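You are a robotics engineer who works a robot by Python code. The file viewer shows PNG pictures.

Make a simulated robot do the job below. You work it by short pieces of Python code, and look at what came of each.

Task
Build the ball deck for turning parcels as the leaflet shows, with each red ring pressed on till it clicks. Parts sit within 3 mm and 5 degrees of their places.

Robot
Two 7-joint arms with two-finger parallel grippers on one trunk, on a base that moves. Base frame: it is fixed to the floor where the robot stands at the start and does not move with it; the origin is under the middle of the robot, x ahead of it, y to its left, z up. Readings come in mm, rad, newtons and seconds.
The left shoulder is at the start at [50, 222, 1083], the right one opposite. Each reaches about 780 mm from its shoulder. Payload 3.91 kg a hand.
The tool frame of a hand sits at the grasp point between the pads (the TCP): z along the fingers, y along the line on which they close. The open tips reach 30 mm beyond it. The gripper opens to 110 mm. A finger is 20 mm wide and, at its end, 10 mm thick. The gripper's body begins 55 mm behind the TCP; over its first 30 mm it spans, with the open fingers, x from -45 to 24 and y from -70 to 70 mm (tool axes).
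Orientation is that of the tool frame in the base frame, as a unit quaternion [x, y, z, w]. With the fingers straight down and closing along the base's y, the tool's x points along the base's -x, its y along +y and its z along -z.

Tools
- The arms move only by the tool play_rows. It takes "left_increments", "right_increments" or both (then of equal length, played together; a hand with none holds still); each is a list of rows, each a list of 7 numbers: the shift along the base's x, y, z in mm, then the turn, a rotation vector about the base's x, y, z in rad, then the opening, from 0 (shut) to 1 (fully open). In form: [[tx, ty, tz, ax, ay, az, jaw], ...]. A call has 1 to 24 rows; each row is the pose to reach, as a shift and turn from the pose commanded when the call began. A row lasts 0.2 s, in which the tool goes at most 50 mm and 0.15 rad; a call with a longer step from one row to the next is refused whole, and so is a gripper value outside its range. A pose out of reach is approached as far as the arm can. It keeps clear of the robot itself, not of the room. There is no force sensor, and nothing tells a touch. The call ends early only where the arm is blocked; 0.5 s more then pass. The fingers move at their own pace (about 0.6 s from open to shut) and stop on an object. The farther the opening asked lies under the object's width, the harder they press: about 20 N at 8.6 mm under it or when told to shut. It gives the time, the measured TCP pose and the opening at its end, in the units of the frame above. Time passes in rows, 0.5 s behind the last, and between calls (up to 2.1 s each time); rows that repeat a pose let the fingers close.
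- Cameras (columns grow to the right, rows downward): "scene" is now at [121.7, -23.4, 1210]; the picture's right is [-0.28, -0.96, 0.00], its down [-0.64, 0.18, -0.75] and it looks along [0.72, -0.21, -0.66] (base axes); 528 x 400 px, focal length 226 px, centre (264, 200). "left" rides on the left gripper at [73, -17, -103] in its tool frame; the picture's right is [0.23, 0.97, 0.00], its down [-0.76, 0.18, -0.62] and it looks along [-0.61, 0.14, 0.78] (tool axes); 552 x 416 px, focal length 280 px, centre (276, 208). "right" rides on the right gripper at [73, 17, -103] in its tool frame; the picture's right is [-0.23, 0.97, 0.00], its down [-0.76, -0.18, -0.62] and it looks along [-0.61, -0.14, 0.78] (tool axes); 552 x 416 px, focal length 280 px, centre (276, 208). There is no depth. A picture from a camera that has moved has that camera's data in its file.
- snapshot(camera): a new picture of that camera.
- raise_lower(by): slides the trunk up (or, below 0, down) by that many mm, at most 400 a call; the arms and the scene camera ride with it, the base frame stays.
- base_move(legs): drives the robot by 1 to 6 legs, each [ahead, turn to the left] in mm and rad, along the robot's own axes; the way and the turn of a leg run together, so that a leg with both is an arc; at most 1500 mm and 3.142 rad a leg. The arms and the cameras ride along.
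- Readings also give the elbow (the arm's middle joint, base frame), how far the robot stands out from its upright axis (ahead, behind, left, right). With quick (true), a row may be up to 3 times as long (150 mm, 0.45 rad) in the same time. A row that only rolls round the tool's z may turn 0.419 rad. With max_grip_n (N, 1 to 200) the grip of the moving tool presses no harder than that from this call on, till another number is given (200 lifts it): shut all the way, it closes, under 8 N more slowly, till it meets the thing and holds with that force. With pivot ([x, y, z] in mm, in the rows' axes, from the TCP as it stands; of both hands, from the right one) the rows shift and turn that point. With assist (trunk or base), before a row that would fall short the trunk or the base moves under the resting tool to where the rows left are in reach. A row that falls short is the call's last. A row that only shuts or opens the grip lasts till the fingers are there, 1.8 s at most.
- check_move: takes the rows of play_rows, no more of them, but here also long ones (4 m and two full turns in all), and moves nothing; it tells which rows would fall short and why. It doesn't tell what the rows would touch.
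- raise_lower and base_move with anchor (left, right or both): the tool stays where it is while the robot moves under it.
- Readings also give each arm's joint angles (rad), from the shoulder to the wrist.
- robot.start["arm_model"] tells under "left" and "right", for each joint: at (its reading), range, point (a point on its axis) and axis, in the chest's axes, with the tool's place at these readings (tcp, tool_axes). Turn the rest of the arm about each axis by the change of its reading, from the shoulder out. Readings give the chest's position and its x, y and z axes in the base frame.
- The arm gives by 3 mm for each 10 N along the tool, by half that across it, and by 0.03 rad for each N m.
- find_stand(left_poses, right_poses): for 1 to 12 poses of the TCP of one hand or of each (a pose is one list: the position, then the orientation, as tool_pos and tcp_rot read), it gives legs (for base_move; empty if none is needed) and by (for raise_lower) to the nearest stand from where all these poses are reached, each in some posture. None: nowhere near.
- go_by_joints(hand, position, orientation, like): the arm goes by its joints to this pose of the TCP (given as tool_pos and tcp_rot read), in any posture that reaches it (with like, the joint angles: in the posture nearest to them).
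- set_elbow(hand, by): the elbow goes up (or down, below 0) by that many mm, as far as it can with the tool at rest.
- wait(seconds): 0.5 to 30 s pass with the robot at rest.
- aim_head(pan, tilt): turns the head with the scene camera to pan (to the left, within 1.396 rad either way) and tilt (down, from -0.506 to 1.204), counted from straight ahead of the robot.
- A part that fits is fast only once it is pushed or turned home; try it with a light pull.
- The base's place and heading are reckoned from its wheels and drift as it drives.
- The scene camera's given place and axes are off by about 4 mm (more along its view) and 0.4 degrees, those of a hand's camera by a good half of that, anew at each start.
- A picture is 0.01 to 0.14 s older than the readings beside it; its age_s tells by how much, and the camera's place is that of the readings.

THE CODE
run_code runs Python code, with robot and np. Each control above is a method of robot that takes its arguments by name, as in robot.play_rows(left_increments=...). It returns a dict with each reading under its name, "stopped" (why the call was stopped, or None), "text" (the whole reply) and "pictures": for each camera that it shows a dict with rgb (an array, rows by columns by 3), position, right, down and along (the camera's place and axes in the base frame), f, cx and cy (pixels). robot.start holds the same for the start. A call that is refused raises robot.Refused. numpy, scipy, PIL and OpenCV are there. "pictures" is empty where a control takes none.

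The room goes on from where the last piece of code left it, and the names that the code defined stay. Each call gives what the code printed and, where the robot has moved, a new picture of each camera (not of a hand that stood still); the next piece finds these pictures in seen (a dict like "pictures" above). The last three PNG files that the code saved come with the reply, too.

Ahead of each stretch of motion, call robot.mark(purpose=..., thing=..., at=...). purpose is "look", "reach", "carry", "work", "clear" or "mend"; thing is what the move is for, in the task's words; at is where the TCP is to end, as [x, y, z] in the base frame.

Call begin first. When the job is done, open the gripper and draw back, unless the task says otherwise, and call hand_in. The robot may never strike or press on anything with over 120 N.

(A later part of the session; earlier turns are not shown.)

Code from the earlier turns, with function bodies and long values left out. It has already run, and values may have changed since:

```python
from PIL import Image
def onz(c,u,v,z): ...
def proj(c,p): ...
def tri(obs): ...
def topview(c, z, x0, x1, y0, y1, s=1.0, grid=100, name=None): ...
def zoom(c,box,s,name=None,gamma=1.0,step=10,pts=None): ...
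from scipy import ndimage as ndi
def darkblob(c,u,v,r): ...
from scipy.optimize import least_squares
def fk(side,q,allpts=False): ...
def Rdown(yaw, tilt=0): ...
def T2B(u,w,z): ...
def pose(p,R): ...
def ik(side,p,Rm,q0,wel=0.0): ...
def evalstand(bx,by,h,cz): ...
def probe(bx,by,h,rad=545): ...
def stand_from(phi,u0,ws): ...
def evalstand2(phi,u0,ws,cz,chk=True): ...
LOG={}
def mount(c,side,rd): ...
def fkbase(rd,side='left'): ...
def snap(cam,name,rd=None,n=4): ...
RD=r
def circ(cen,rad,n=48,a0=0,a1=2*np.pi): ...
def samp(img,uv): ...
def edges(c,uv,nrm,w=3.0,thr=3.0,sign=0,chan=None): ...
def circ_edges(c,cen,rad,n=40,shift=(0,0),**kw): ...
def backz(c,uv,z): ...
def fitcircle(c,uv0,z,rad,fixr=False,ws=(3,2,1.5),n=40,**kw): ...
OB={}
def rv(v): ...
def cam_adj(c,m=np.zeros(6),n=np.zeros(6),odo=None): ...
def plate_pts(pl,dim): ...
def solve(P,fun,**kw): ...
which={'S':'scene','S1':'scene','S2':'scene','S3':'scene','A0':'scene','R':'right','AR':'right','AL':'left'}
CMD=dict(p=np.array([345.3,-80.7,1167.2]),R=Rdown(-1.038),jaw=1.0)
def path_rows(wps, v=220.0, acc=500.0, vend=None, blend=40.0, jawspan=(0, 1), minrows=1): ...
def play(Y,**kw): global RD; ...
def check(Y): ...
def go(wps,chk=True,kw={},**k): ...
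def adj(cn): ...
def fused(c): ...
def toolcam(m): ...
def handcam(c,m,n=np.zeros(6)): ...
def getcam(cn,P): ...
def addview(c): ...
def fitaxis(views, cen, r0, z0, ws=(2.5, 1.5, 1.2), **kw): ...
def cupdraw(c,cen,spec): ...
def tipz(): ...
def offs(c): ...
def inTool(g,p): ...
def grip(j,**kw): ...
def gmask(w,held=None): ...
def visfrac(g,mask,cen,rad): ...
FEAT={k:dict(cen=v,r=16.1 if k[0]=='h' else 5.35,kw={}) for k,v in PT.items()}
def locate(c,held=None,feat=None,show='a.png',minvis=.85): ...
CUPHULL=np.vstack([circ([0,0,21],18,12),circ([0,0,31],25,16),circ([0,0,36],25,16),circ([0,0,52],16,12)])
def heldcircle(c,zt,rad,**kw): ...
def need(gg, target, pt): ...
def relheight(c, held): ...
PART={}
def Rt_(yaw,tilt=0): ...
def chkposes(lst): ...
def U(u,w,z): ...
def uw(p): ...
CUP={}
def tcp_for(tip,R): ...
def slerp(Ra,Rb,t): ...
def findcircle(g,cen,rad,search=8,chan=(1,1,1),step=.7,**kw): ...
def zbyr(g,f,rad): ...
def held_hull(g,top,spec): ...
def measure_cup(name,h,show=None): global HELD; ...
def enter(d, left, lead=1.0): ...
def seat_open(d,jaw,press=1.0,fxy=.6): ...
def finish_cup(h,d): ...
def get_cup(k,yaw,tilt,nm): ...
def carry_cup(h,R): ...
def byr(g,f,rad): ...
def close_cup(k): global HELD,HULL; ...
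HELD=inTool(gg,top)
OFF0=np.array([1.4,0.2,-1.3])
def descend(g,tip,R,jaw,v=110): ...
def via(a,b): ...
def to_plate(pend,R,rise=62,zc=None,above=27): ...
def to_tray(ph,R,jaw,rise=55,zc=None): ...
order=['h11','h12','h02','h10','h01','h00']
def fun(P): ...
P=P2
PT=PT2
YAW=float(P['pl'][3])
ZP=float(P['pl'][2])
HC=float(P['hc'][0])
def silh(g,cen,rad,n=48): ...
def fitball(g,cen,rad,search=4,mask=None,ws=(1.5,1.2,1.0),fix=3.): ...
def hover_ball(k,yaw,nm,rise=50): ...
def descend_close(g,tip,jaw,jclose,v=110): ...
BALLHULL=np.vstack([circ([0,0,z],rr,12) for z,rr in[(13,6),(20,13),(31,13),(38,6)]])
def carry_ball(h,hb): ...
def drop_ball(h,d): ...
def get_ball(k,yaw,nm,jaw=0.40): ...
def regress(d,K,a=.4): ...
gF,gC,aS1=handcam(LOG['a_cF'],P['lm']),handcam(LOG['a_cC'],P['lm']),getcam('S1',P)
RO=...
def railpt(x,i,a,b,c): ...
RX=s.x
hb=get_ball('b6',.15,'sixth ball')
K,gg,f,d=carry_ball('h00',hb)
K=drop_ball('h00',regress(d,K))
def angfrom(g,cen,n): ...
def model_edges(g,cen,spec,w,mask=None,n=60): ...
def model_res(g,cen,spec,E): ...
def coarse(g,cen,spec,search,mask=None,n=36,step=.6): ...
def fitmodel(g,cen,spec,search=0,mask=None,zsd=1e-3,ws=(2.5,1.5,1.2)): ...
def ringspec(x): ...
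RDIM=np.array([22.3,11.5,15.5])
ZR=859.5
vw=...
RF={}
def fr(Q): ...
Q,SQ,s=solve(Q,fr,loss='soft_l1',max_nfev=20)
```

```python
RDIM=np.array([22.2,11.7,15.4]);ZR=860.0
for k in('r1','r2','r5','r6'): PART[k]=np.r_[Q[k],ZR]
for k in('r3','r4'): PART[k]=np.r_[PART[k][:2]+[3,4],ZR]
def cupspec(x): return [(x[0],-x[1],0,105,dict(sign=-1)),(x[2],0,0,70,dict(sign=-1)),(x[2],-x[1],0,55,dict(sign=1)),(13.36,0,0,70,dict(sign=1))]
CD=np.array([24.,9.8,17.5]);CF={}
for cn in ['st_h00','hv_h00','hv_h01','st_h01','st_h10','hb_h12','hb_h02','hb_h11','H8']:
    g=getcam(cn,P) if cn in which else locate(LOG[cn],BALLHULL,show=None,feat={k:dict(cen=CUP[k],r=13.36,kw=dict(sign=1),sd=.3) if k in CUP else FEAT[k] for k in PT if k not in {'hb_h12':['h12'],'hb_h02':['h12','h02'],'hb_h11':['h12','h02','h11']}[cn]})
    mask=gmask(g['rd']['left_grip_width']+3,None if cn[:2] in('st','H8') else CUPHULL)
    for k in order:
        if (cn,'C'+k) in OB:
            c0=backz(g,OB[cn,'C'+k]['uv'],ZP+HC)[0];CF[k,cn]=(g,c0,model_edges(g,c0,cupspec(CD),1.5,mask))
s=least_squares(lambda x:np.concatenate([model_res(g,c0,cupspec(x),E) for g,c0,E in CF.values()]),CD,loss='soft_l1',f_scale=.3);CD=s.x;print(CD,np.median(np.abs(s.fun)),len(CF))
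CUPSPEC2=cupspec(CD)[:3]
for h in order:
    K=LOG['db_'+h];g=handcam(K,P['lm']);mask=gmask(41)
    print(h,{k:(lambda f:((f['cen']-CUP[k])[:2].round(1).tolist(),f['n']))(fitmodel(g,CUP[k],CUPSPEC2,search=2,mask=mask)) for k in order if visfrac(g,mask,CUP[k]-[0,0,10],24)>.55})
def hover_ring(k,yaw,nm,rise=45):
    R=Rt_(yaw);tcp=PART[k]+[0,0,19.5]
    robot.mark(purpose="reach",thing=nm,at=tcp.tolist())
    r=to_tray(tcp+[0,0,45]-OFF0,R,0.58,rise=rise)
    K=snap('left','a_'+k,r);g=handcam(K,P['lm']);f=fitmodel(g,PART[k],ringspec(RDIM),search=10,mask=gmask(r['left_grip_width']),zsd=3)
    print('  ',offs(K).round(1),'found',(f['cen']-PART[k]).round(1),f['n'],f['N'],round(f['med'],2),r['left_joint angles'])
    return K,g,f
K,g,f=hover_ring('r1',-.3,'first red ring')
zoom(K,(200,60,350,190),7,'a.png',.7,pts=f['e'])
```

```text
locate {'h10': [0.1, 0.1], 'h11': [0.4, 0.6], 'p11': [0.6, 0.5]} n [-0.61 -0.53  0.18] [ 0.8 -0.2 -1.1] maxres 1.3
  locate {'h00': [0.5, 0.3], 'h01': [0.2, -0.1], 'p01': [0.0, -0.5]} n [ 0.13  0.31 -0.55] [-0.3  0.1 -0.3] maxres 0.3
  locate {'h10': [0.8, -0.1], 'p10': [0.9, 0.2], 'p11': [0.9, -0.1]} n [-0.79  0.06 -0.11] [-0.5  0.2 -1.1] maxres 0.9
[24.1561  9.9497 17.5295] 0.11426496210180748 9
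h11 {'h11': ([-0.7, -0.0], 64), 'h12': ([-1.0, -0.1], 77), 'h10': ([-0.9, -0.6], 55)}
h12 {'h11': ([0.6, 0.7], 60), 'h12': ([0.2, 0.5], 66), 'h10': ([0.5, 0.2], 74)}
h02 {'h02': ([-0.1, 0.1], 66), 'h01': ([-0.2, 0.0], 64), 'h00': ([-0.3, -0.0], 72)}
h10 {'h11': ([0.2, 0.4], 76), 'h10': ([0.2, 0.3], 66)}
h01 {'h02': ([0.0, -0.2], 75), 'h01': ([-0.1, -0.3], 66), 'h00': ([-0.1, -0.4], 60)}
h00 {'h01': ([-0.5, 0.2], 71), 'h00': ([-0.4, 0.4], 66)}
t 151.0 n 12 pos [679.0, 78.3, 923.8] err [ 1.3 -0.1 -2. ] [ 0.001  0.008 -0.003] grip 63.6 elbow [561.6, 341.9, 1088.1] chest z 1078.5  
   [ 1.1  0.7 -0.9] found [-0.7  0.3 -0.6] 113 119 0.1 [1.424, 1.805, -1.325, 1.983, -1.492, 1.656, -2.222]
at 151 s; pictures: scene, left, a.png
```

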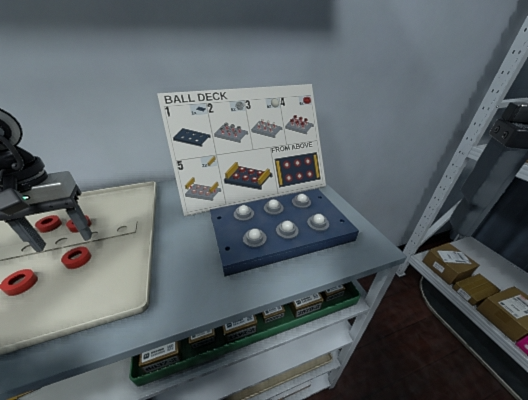

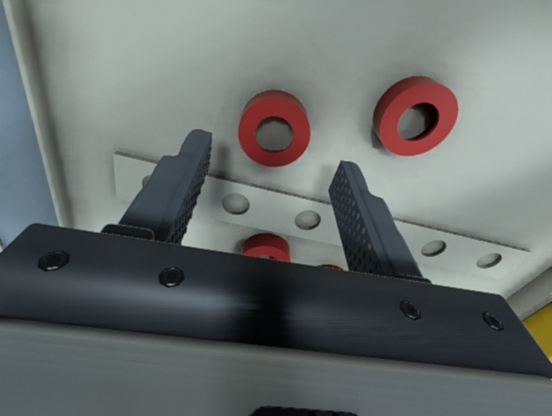

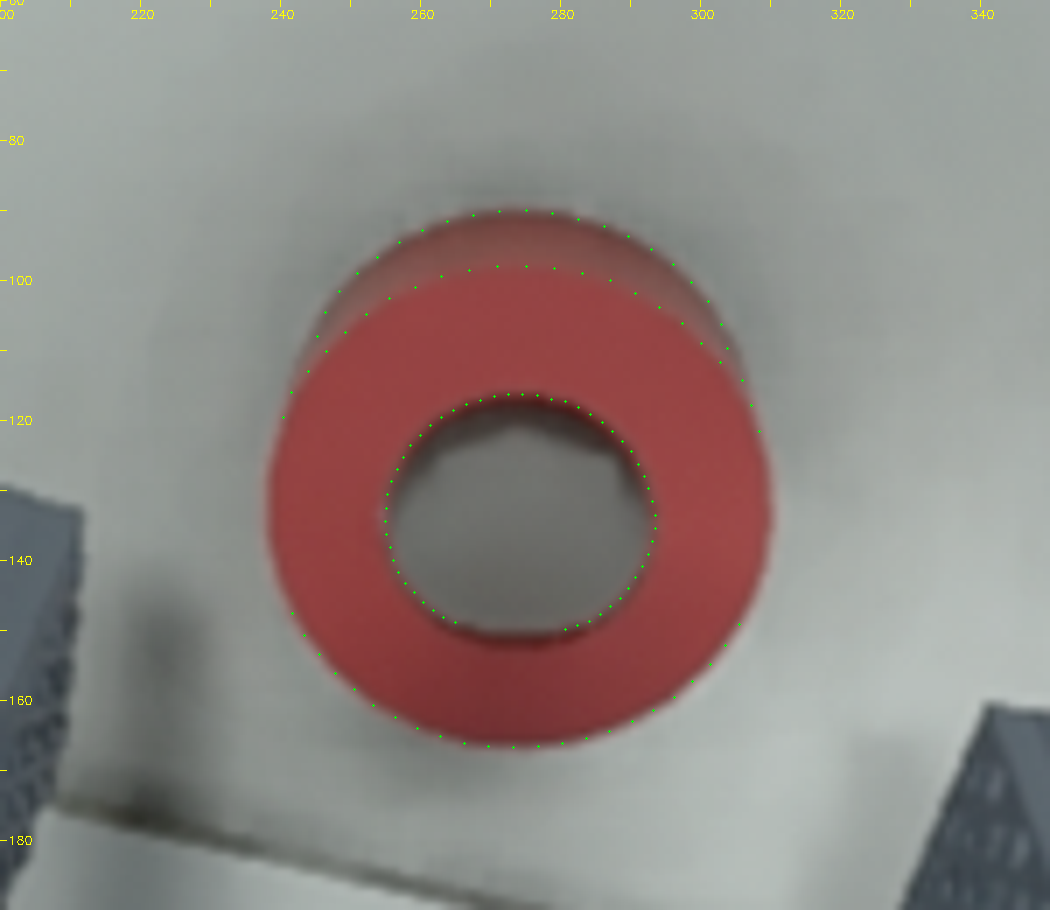

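```python
def ringspec(x): return [(x[0],0,110,180,dict(chan=(-.8,.4,.4))),(x[0],0,0,65,dict()),(x[1],0,0,95,dict(thr=5)),(x[0],-x[2],0,65,dict(chan=(-.8,.4,.4)))]
f=fitmodel(g,f['cen'],ringspec(RDIM),zsd=3);print(f['cen'],f['med'])
s=least_squares(lambda x:model_res(g,np.r_[x[:2],859.7],ringspec(x[2:]),f['E']),np.r_[f['cen'][:2],RDIM],loss='soft_l1',f_scale=.3);print(s.x,np.median(np.abs(s.fun)))
RDIM=s.x[2:].copy();ZR=859.7
PART['r1']=np.r_[s.x[:2],ZR]
f2=fitmodel(g,PART['r2'],ringspec(RDIM),search=3);print(f2['cen'],f2['med']);PART['r2']=np.r_[f2['cen'][:2],ZR]
RINGSPEC=[(23,0),(23,-16)]
def after_close_ring(k):
    global HELD,HULL
    K=snap('left','cl_'+k,RD);g=handcam(K,P['lm']);f=fitmodel(g,np.r_[g['tp'][:2],ZR],ringspec(RDIM),search=4,mask=gmask(RD['left_grip_width']+2),zsd=1.)
    HELD=inTool(g,f['cen']);HULL=held_hull(g,f['cen'],RINGSPEC);print('  held',HELD.round(2),f['cen'].round(1),f['n'],f['N'],round(f['med'],2))
    assert 38<RD['left_grip_width']<45
    return K,f
descend_close(g,PART['r1']+[0,0,-10],0.53,0.0)
K,f=after_close_ring('r1')
zoom(K,(200,90,350,220),7,'a.png',.7,pts=f['e'])
```

```text
[678.2295  78.8997 859.7502] 0.08081016501846565
[678.2684  78.8971  22.1954  11.7246  15.6108] 0.078584685738472
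[676.8124 165.1043 860.    ] 0.14417584075189882
t 153.0 n 5 pos [678.4, 79.8, 878.8] err [ 1.2  1.3 -2.1] [-0.004  0.001 -0.005] grip 38.8 elbow [563.3, 342.2, 1090.1] chest z 1078.5  
  held [ 0.84 -0.2  18.59] [678.1  79.4 860.7] 87 87 0.11
at 153 s; pictures: scene, left, a.png
```

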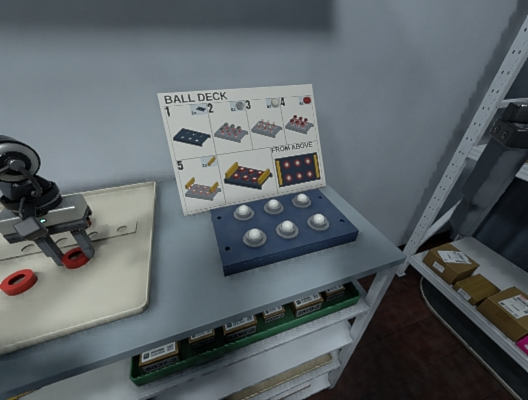

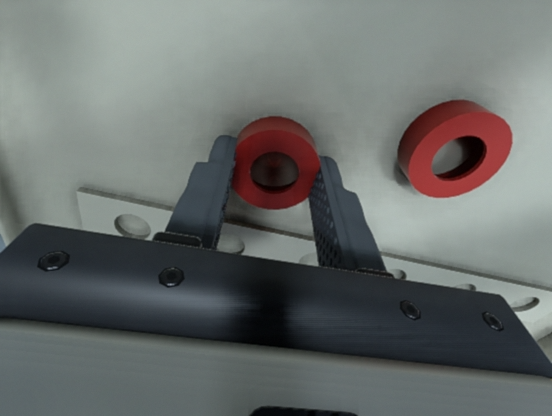

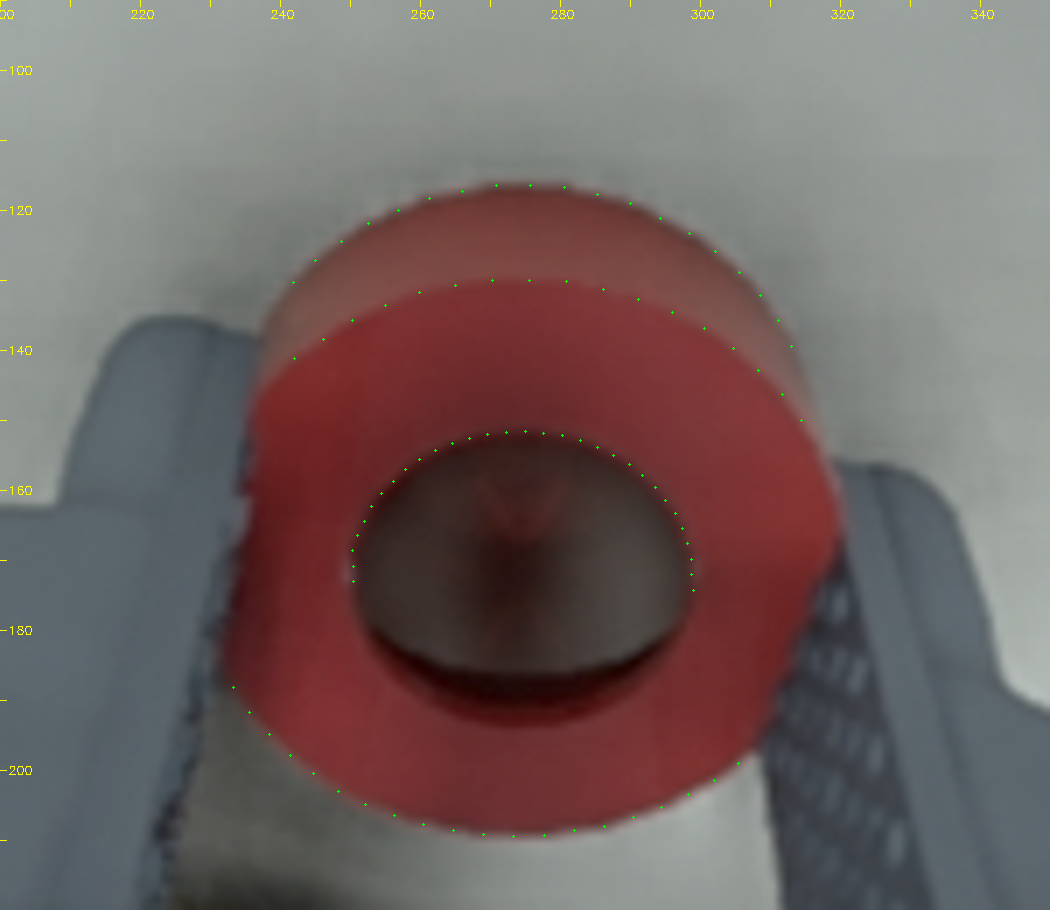

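```python
STATE={k:'ball' for k in order};RTOP={}
def locate2(c,h=None,held=None,show=None,skip=()):
    g=handcam(c,P['lm']);mask=gmask(c['rd']['left_grip_width']+2,held);M={}
    for k in PT:
        if k in skip: continue
        if k[0]=='p': cen,spec,vr,mv=PT[k],[(5.35,0,0,180,dict())],(5.35,0),.7
        elif STATE[k]=='ball': cen,spec,vr,mv=CUP[k],CUPSPEC2,(24,-10),.3 if k!=h else .05
        else: cen,spec,vr,mv=RTOP[k],[ringspec(RDIM)[i] for i in(0,1)],(22,0),.5
        if visfrac(g,mask,cen+[0,0,vr[1]],vr[0])>=mv: M[k]=(cen,spec)
    x=np.zeros(8)
    def cen_of(k,x): return M[k][0]+(np.r_[x[6:],0] if k==h else 0)
    for w in(3.,1.8,1.2):
        gg=handcam(c,P['lm'],x[:6]);E={k:model_edges(gg,cen_of(k,x),M[k][1],w,mask,n=60 if k[0]=='h' else 30) for k in M}
        def fn(x):
            gg=handcam(c,P['lm'],x[:6])
            return np.concatenate([model_res(gg,cen_of(k,x),M[k][1],E[k])/(.9 if k!=h else .6) for k in M]+[x/[1.,1.,.6,.0012,.0012,.003,.5,.5]])
        s=least_squares(fn,x,loss='soft_l1',f_scale=1,x_scale=[1,1,1,.002,.002,.002,1,1]);x=s.x
    gg=handcam(c,P['lm'],x[:6])
    print('  locate',{k:(sum(map(len,E[k])),round(float(np.median(np.abs(model_res(gg,cen_of(k,x),M[k][1],E[k])))),2)) for k in M if sum(map(len,E[k]))},'n',x[:3].round(2),(x[3:6]*1e3).round(1),'cup',x[6:].round(2))
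    if show: zoom(c,(0,0,552,300),2,show,0.7,step=0,pts=np.vstack([e for k in E for e in E[k]]))
    return gg,(CUP[h]+np.r_[x[6:],0] if h else None)
def held_ring(gg,zsd=.7):
    f=fitmodel(gg,gg['tp']+gg['tR']@HELD,ringspec(RDIM),search=2,mask=gmask(gg['rd']['left_grip_width']+2),zsd=zsd);return f
def measure_ring(name,h,show=None,skip=()):
    K=snap('left',name,RD);gg,cup=locate2(K,h,HULL,show,skip);f=held_ring(gg)
    seat=np.r_[cup[:2],cup[2]-CD[1]+RDIM[2]] if cup is not None else None
    d=seat-f['cen'];print('  ring in tool',inTool(gg,f['cen']).round(2),round(f['med'],2),'to seat',d.round(2),'offs',offs(K).round(1))
    return K,gg,f,d
def carry_ring(h,nm):
    R=Rt_(YAW);pend=CUP[h]+[0,0,6.5+RDIM[2]]-R.apply(HELD)
    robot.mark(purpose="carry",thing=nm,at=(pend-[0,0,16.5]).tolist())
    to_plate(pend-[1.6,.4,-1.1],R,rise=72,above=24)
    return measure_ring('hr_'+h,h,'a.png')
K,gg,f,d=carry_ring('h01','first red ring')
zoom(K,(200,80,350,220),7,'b.png',.7,pts=f['e'])
```

```text
t 156.4 n 15 pos [449.6, -285.0, 927.2] err [1.8 1.  0.6] [-0.002  0.002  0.001] grip 38.8 elbow [576.7, -27.8, 1069.1] chest z 1082.7  
  locate {'h00': (64, 0.13), 'h01': (26, 0.05), 'h02': (77, 0.1), 'p00': (30, 0.1), 'p01': (29, 0.35), 'h11': (64, 0.09), 'p11': (21, 0.31)} n [ 0.01 -0.14 -0.01] [-0.2  0.8 -1.1] cup [-0.12 -0.02]
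  ring in tool [ 1.34 -0.41 17.51] 0.18 to seat [ -0.03  -0.93 -18.21] offs [ 2.1  1.5 -0.4]
at 156 s; pictures: scene, left, a.png, b.png
```

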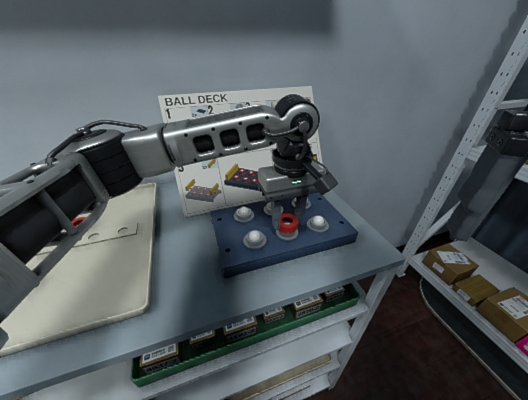

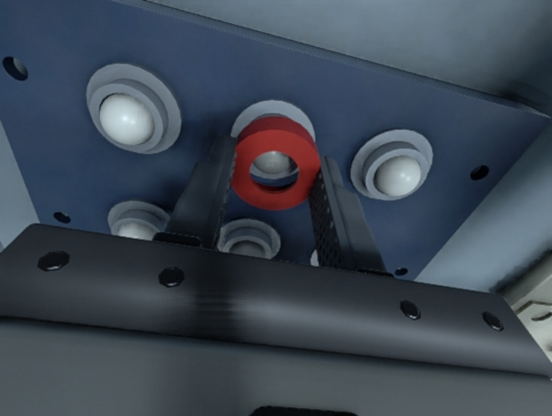

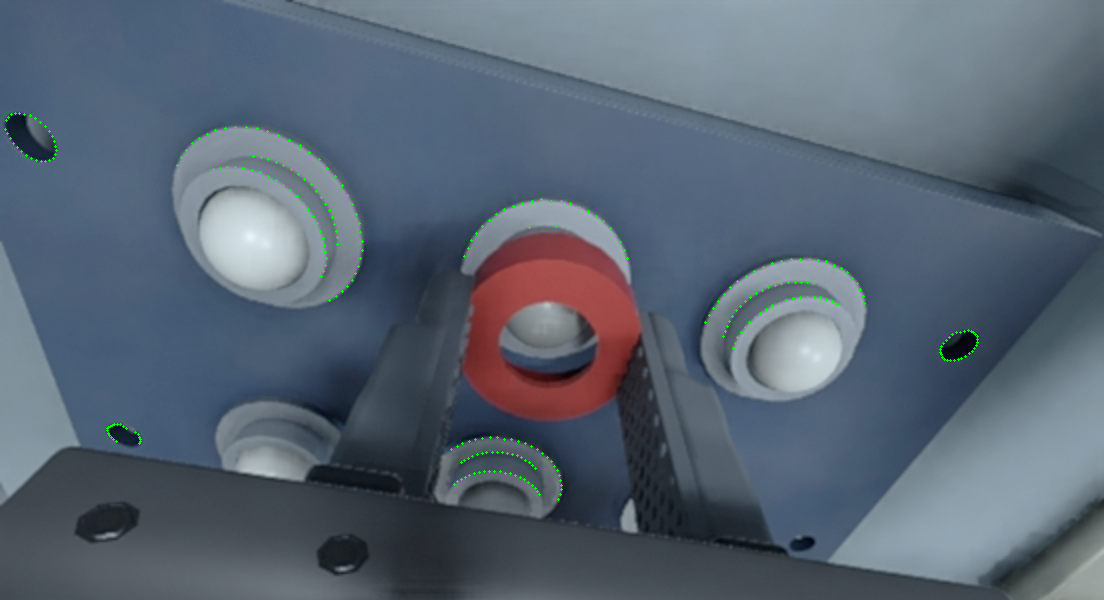

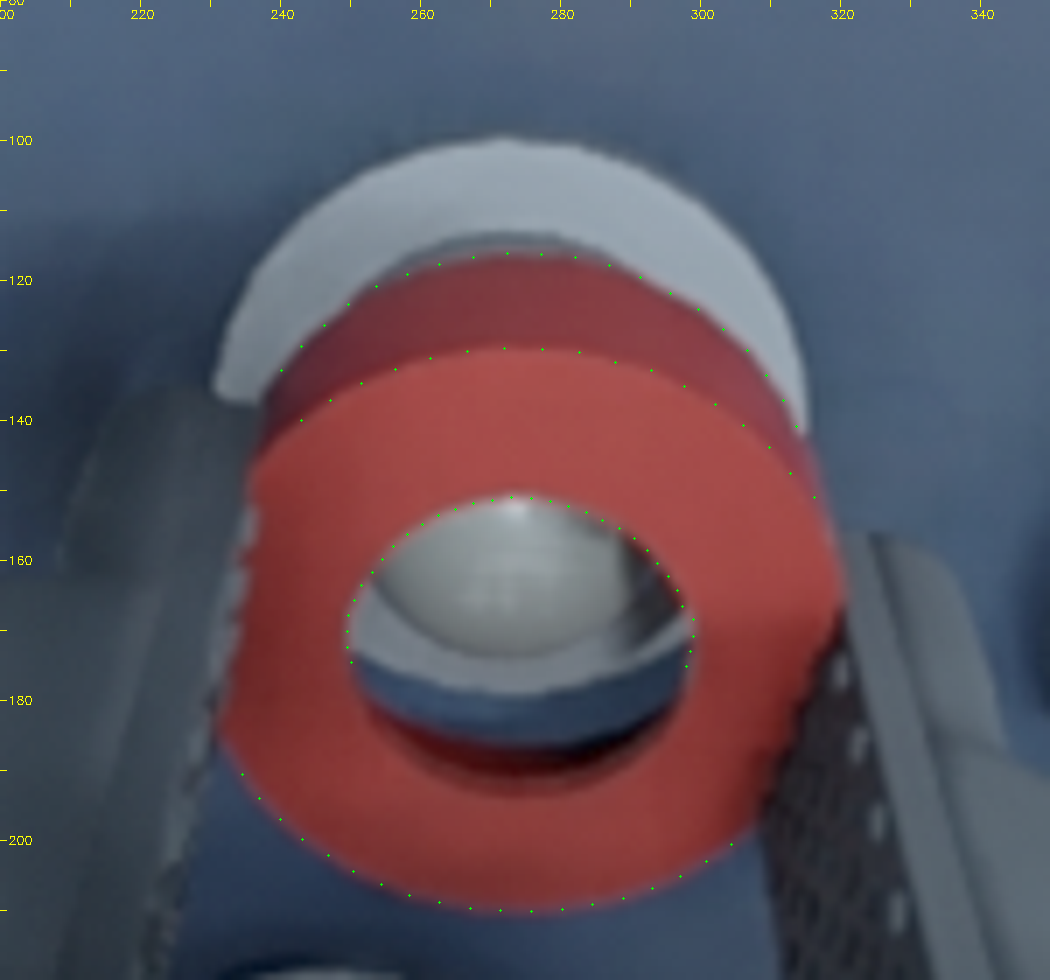

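```python
def held_ring(gg,zsd=1e-3):
    return fitmodel(gg,gg['tp']+gg['tR']@HELD,ringspec(RDIM),search=2,mask=gmask(gg['rd']['left_grip_width']+2),zsd=zsd)
HELD=np.array([.65,-.2,19.0])
K,gg,f,d=measure_ring('hr_h01','h01')
d2=regress(d,K,.25);print(d2)
enter(d2,4.,lead=3)
K,gg,f,d=measure_ring('r1_a','h01')
zoom(K,(200,80,350,220),7,'b.png',.7)
```

```text
locate {'h00': (64, 0.13), 'h01': (26, 0.06), 'h02': (77, 0.1), 'p00': (30, 0.09), 'p01': (29, 0.37), 'h11': (64, 0.08), 'p11': (21, 0.31)} n [ 0.01 -0.14 -0.01] [-0.2  0.9 -1.1] cup [-0.12 -0.02]
  ring in tool [ 0.71 -0.29 19.  ] 0.24 to seat [ -0.65  -0.81 -16.73] offs [ 2.1  1.5 -0.4]
[ -0.4532  -0.5435 -16.5545]
t 157.2 n 3 pos [448.7, -286.3, 912.3] err [ 1.3  0.2 -1.8] [0.    0.002 0.001] grip 38.7 elbow [575.4, -29.9, 1066.1] chest z 1082.6  
  locate {'h00': (60, 0.12), 'h01': (18, 0.07), 'h02': (77, 0.08), 'p00': (30, 0.12), 'h11': (35, 0.1)} n [-0.05 -0.27  0.28] [ 0.1  0.4 -0.5] cup [-0.09 -0.04]
  ring in tool [ 0.68 -0.22 19.  ] 0.26 to seat [ 0.22 -0.11 -2.93] offs [ 1.7  1.3 -1.9]
at 157 s; pictures: scene, left, b.png
```

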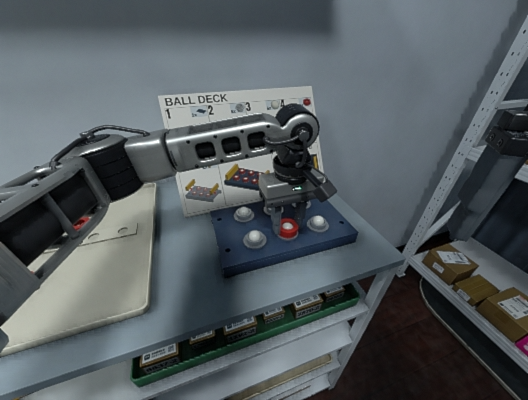

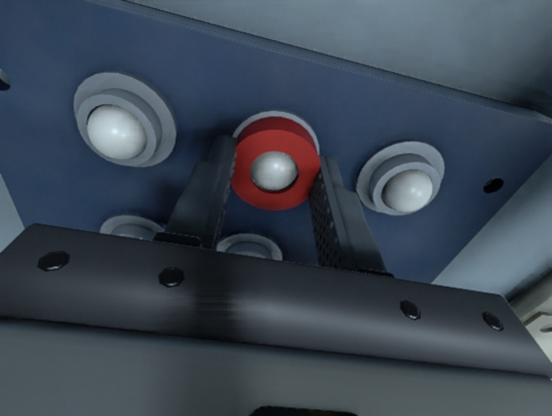

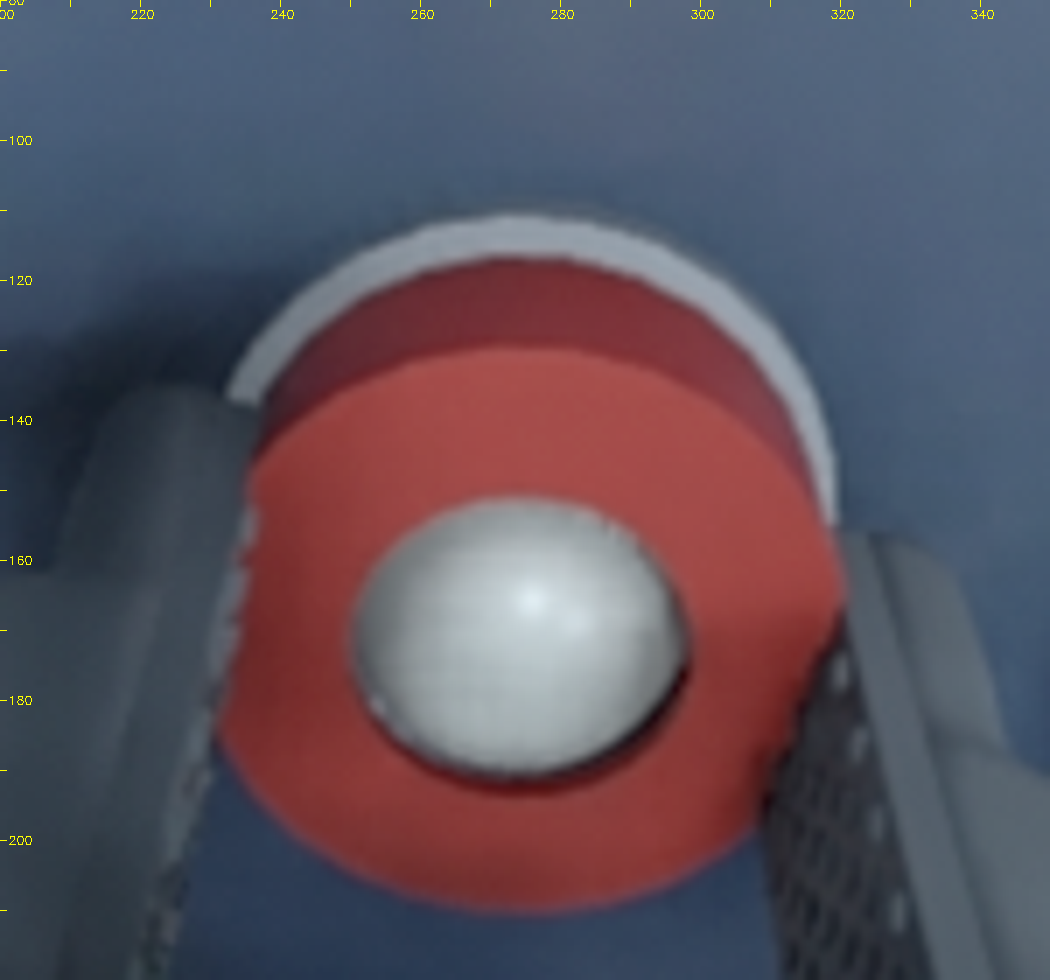

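```python
def gap(K,gg=None):
    # radial picture distance between the flange's near edge and the ring's lower edge, and the flange edge's row
    img=K['img'];out=[]
    cols=np.arange(268,282);pr=img[98:128][:,cols].mean(1);v=np.arange(98,128)+.5
    fine=np.arange(98.5,127.5,.05);lum=np.interp(fine,v,pr[:,1]);d=ndi.gaussian_filter1d(lum,12,order=1)
    i=np.argmax(d*(fine<122));j=i+np.argmin(d[i:i+260]);return round(fine[i],2),round(fine[j],2),round(fine[j]-fine[i],2)
print(gap(K))
robot.mark(purpose="work",thing="first red ring, pressed on till it clicks",at=(CMD['p']+[0,0,-4]).tolist())
go([(CMD['p']+[.1,0,-8],None,None)],v=20)
K,gg,f,d=measure_ring('r1_b','h01');print(gap(K))
zoom(K,(200,80,350,220),7,'b.png',.7)
```

```text
(np.float64(111.1), np.float64(116.5), np.float64(5.4))
t 158.0 n 3 pos [448.7, -285.4, 911.2] err [1.2 1.1 5.1] [-0.004  0.001  0.001] grip 38.8 elbow [575.6, -28.7, 1064.5] chest z 1083.4  
  locate {'h00': (58, 0.08), 'h01': (13, 0.11), 'h02': (77, 0.07), 'p00': (30, 0.06)} n [ 0.18 -0.25 -0.42] [-0.1  0.   0. ] cup [0.02 0.03]
  ring in tool [ 0.65 -0.26 19.  ] 0.3 to seat [ 0.47  0.01 -1.26] offs [1.2 1.4 5.1]
(np.float64(112.85), np.float64(116.5), np.float64(3.65))
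at 158 s; pictures: scene, b.png
```

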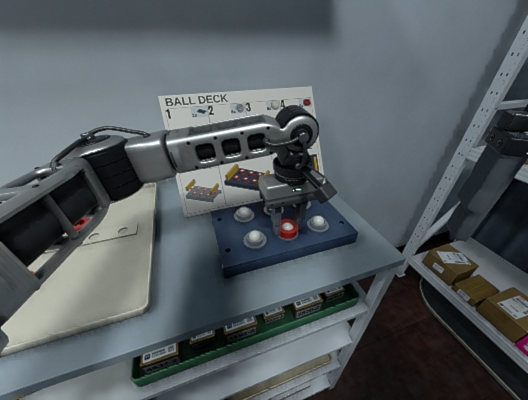

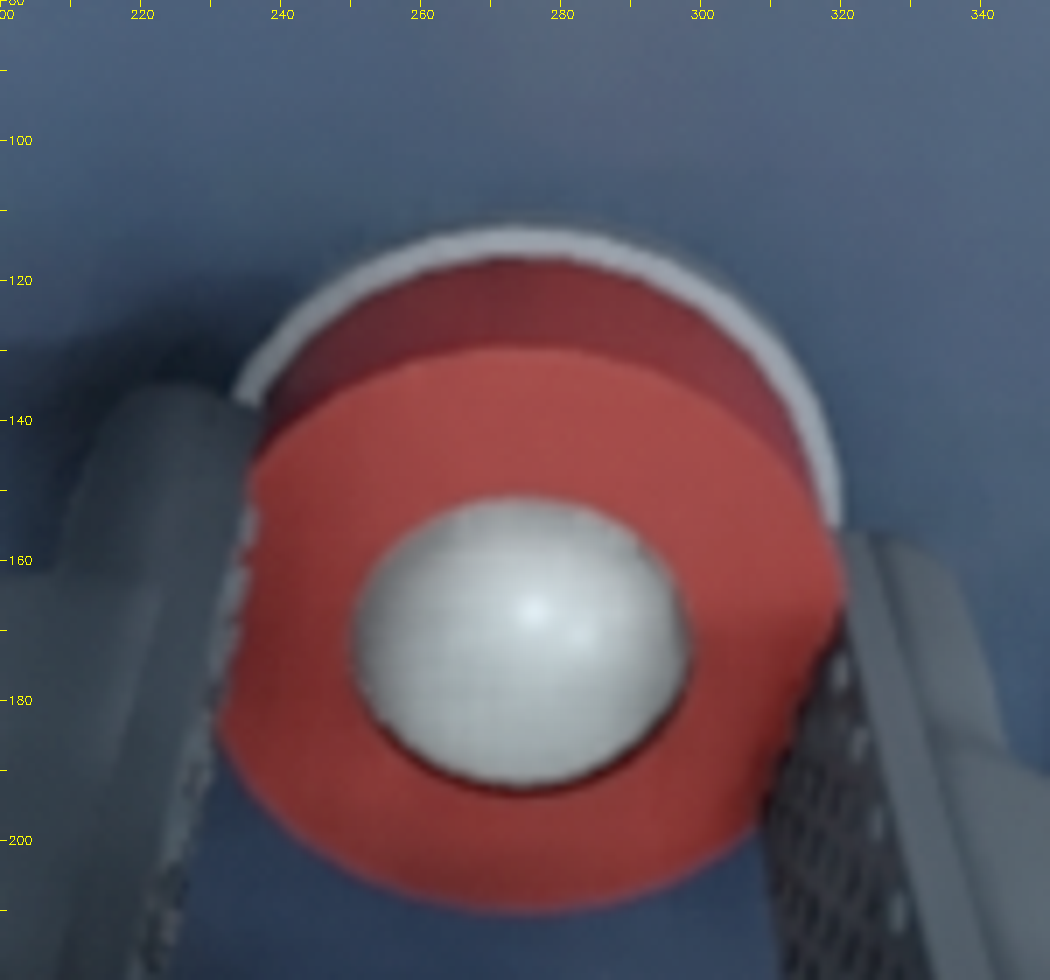

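```python
go([(CMD['p']+[0,0,-4.5],None,None)],v=20,minrows=2)
K,gg,f,d=measure_ring('r1_c','h01');print(gap(K))
zoom(K,(200,80,350,220),7,'b.png',.7)
```

```text
t 158.6 n 2 pos [448.7, -285.5, 911.1] err [1.2 1.  9.5] [-0.004  0.001  0.003] grip 38.8 elbow [575.6, -28.7, 1064.5] chest z 1082.8  
  locate {'h00': (58, 0.11), 'h01': (13, 0.09), 'h02': (76, 0.08), 'p00': (30, 0.08)} n [ 0.31  0.06 -0.07] [ 0.2 -0.   0.1] cup [0.02 0.02]
  ring in tool [ 0.6  -0.29 19.  ] 0.36 to seat [ 0.42  0.07 -1.19] offs [1.1 1.1 9.2]
(np.float64(112.85), np.float64(116.6), np.float64(3.75))
at 159 s; pictures: scene, b.png
```

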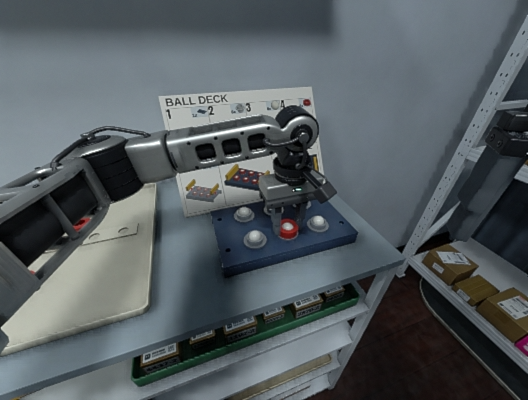

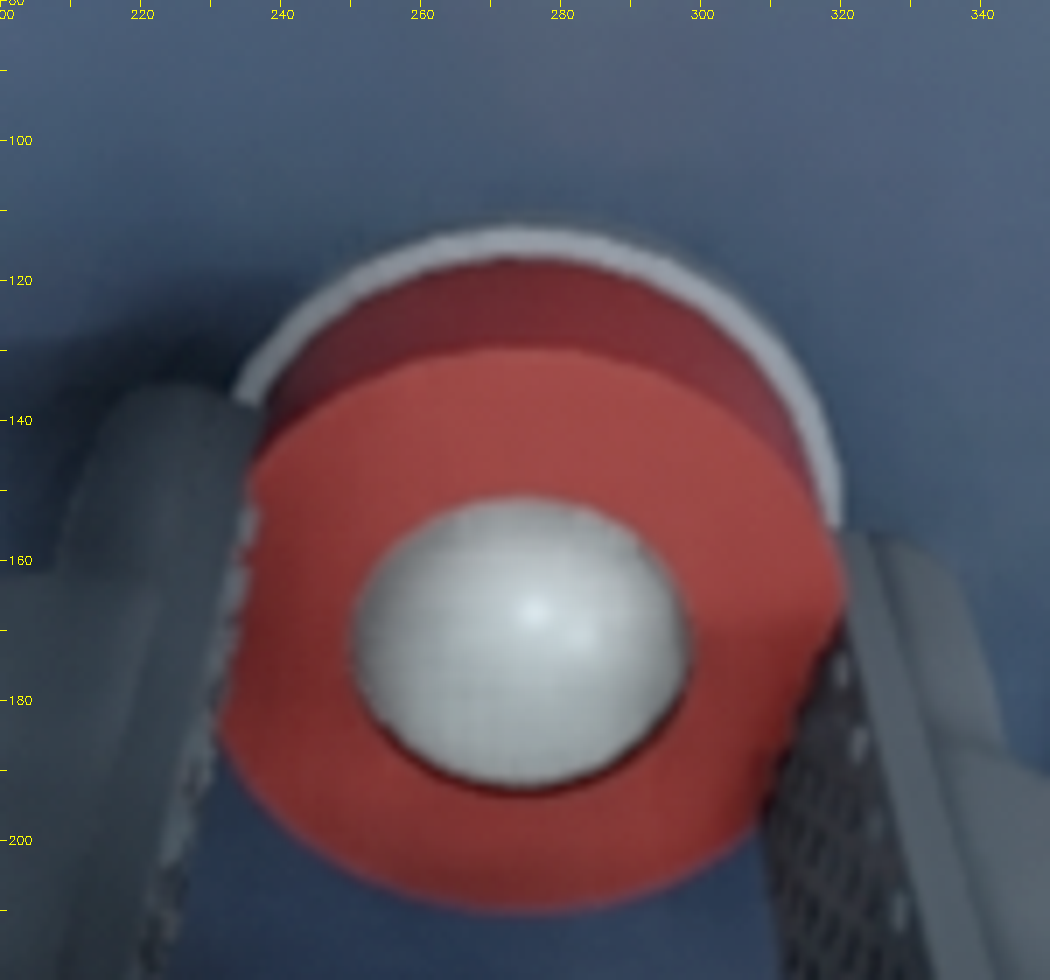

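```python
robot.mark(purpose="work",thing="first red ring, tried with a light pull",at=(CMD['p']+[0,0,14.5]).tolist())
go([(CMD['p']+[0,0,14.7],None,None)],v=35)
K,gg,f,d=measure_ring('r1_d','h01');print(gap(K))
a=zoom(K,(220,95,330,220),5,gamma=.7);b=zoom(LOG['r1_c'],(220,95,330,220),5,gamma=.7);Image.fromarray(np.hstack([b,a])).save('b.png')
```

```text
t 159.6 n 3 pos [448.3, -285.5, 913.1] err [ 0.8  1.  -3.2] [0.    0.002 0.001] grip 38.7 elbow [570.9, -28.0, 1065.7] chest z 1084.2  
  locate {'h00': (60, 0.11), 'h01': (12, 0.15), 'h02': (77, 0.09), 'p00': (30, 0.07), 'h11': (36, 0.1)} n [-0.09 -0.37 -0.35] [ 0.1  0.4 -0.2] cup [ 1.22 -0.17]
  ring in tool [ 0.62 -0.25 19.  ] 0.29 to seat [ 1.44 -0.25 -4.23] offs [ 1.7  1.5 -2.2]
(np.float64(112.9), np.float64(116.6), np.float64(3.7))
at 160 s; pictures: scene, left, b.png
```

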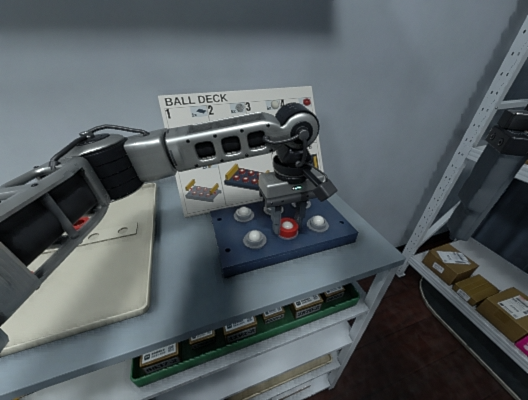

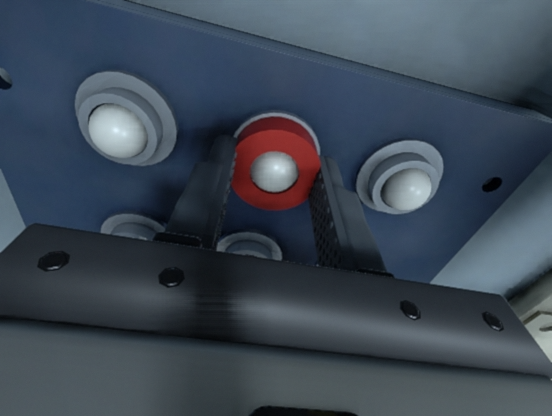

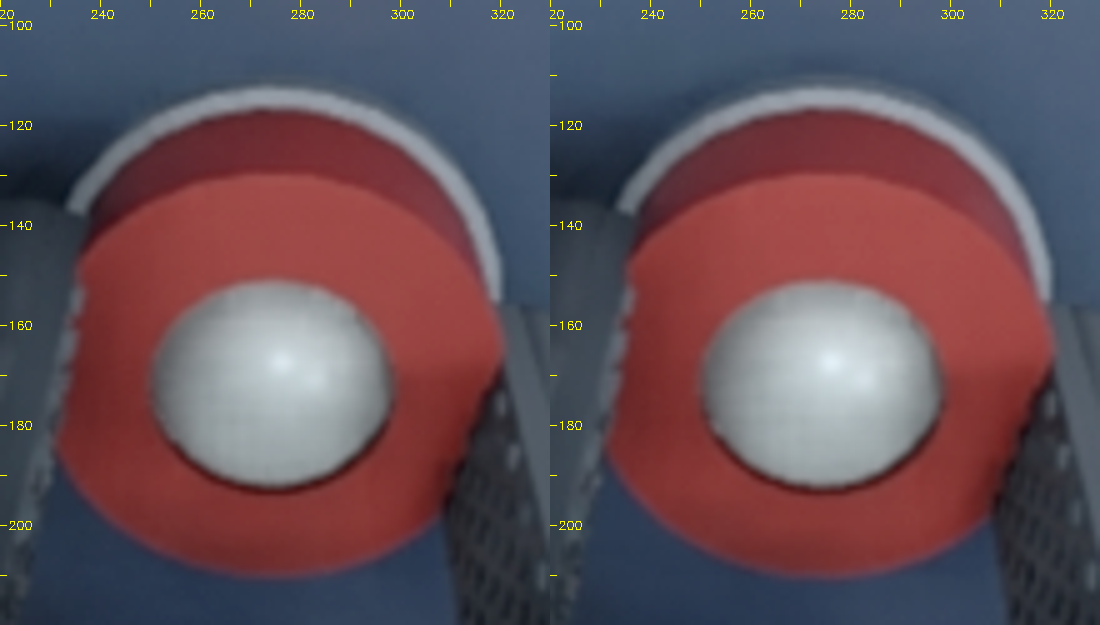

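```python
def release_ring(h,down):
    robot.mark(purpose="clear",thing="red ring, set back down and let go",at=(CMD['p']+[0,0,-down]).tolist())
    Y=path_rows([(CMD['p']+[0,0,-down],None,None)],v=30,vend=150);Y=np.vstack([Y,Y[-1]]);Y[-1,6]=.53
    r=play(Y);K=snap('left','rl_'+h,r);gg,_=locate2(K,None,None,skip=(h,))
    f=fitmodel(gg,CUP[h]+[0,0,6.3],ringspec(RDIM),search=2,mask=gmask(r['left_grip_width']),zsd=1e-3)
    RTOP[h]=f['cen'];STATE[h]='ring';print('  ring top',h,(f['cen']-PT[h]).round(2),round(f['med'],2),gap(K))
    return K
K=release_ring('h01',4.5)
zoom(K,(200,80,350,220),7,'b.png',.7)
```

```text
t 160.5 n 3 pos [447.4, -286.1, 910.1] err [-0.1  0.4 -1.7] [0.    0.002 0.001] grip 58.7 elbow [573.6, -29.8, 1064.9] chest z 1084.4  
  locate {'h00': (51, 0.14), 'h02': (61, 0.09), 'p00': (30, 0.09)} n [ 0.56 -0.47 -1.2 ] [-0.3  0.2 -0.3] cup [0. 0.]
  ring top h01 [ 0.56  0.72 19.95] 0.34 (np.float64(113.75), np.float64(117.45), np.float64(3.7))
at 161 s; pictures: scene, left, b.png
```

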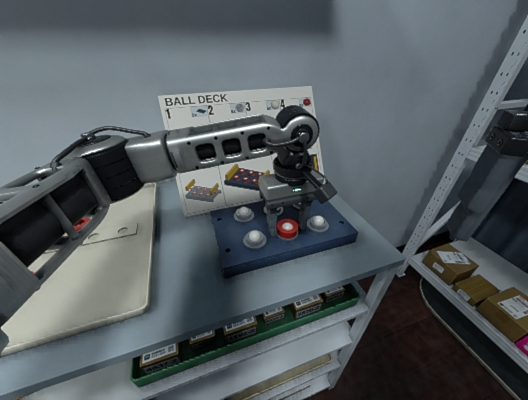

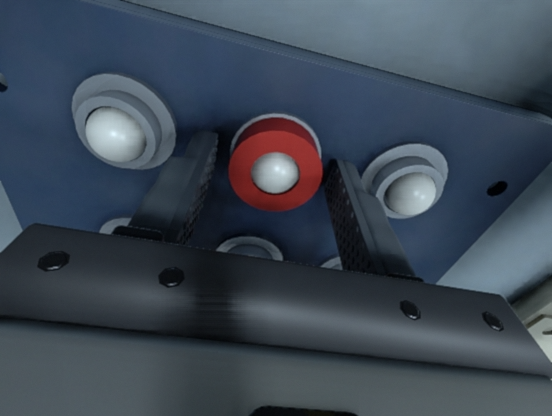

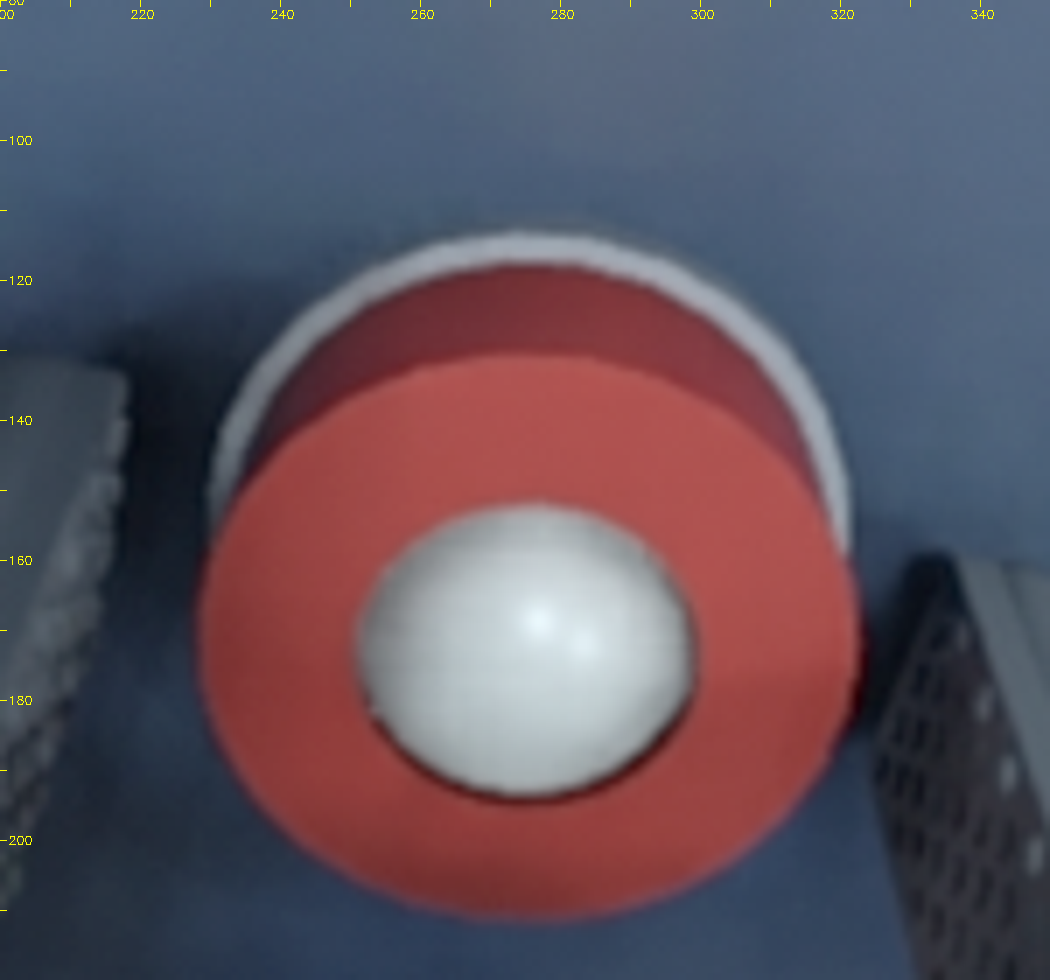

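```python
def measure_ring(name,h,show=None,skip=()):
    K=snap('left',name,RD);gg,cup=locate2(K,h,HULL,show,skip);f=held_ring(gg)
    seat=np.r_[cup[:2],cup[2]+6.6]
    d=seat-f['cen'];print('  ring in tool',inTool(gg,f['cen']).round(2),round(f['med'],2),'to seat',d.round(2),'offs',offs(K).round(1),'gap',*gap(K))
    return K,gg,f,d
def after_close_ring(k):
    global HELD,HULL
    K=snap('left','cl_'+k,RD);g=handcam(K,P['lm']);f=fitmodel(g,np.r_[g['tp'][:2],ZR+.3],ringspec(RDIM),search=4,mask=gmask(RD['left_grip_width']+2),zsd=.7)
    HELD=inTool(g,f['cen']);HULL=held_hull(g,f['cen'],RINGSPEC);print('  held',HELD.round(2),f['cen'].round(1),f['n'],f['N'],round(f['med'],2))
    assert 37<RD['left_grip_width']<45 and 16.5<HELD[2]<23 and abs(HELD[0])<3.5
    return K,f
def get_ring(k,yaw,nm):
    K,g,f=hover_ring(k,yaw,nm)
    assert f['n']>70 and f['med']<.25 and abs(f['cen'][2]-ZR)<2
    PART[k]=backz(g,proj(g,f['cen']),ZR)[0]
    descend_close(g,PART[k]+[0,0,-10],0.53,0.0)
    after_close_ring(k)
get_ring('r2',-.1,'second red ring')
K,gg,f,d=carry_ring('h12','second red ring')
zoom(LOG['a_r2'],(0,0,552,300),2,'b.png',.7,step=20)
```

```text
t 164.3 n 15 pos [677.2, 167.0, 922.9] err [ 1.8  2.1 -2.6] [-0.002  0.     0.004] grip 63.7 elbow [503.4, 396.7, 1095.2] chest z 1077.0  
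   [ 1.1  2.8 -2.4] found [ 0.6  0.9 -0.4] 94 96 0.12 [1.445, 2.086, -1.375, 2.028, -1.477, 1.618, -2.25]
t 166.0 n 5 pos [677.2, 165.3, 880.1] err [ 1.3  0.2 -1.2] [0.    0.002 0.004] grip 38.7 elbow [505.1, 396.3, 1097.2] chest z 1077.0  
  held [-0.11 -0.19 19.95] [676.6 165.5 860.1] 88 88 0.09
t 170.1 n 18 pos [500.2, -387.2, 926.5] err [ 1.6 -0.  -1.5] [-0.002  0.     0.004] grip 38.7 elbow [496.2, -97.2, 1087.5] chest z 1080.8  
  locate {'h10': (77, 0.13), 'h11': (66, 0.12), 'h12': (25, 0.07), 'p11': (30, 0.23)} n [-0.76 -0.27 -0.29] [ 1.7 -0.3 -0.5] cup [-0.49 -0.02]
  ring in tool [-0.06 -0.29 19.95] 0.28 to seat [  0.2    0.34 -15.58] offs [ 1.7  0.4 -0.7] gap 102.6 115.3 12.7
at 170 s; pictures: scene, left, a.png, b.png
```

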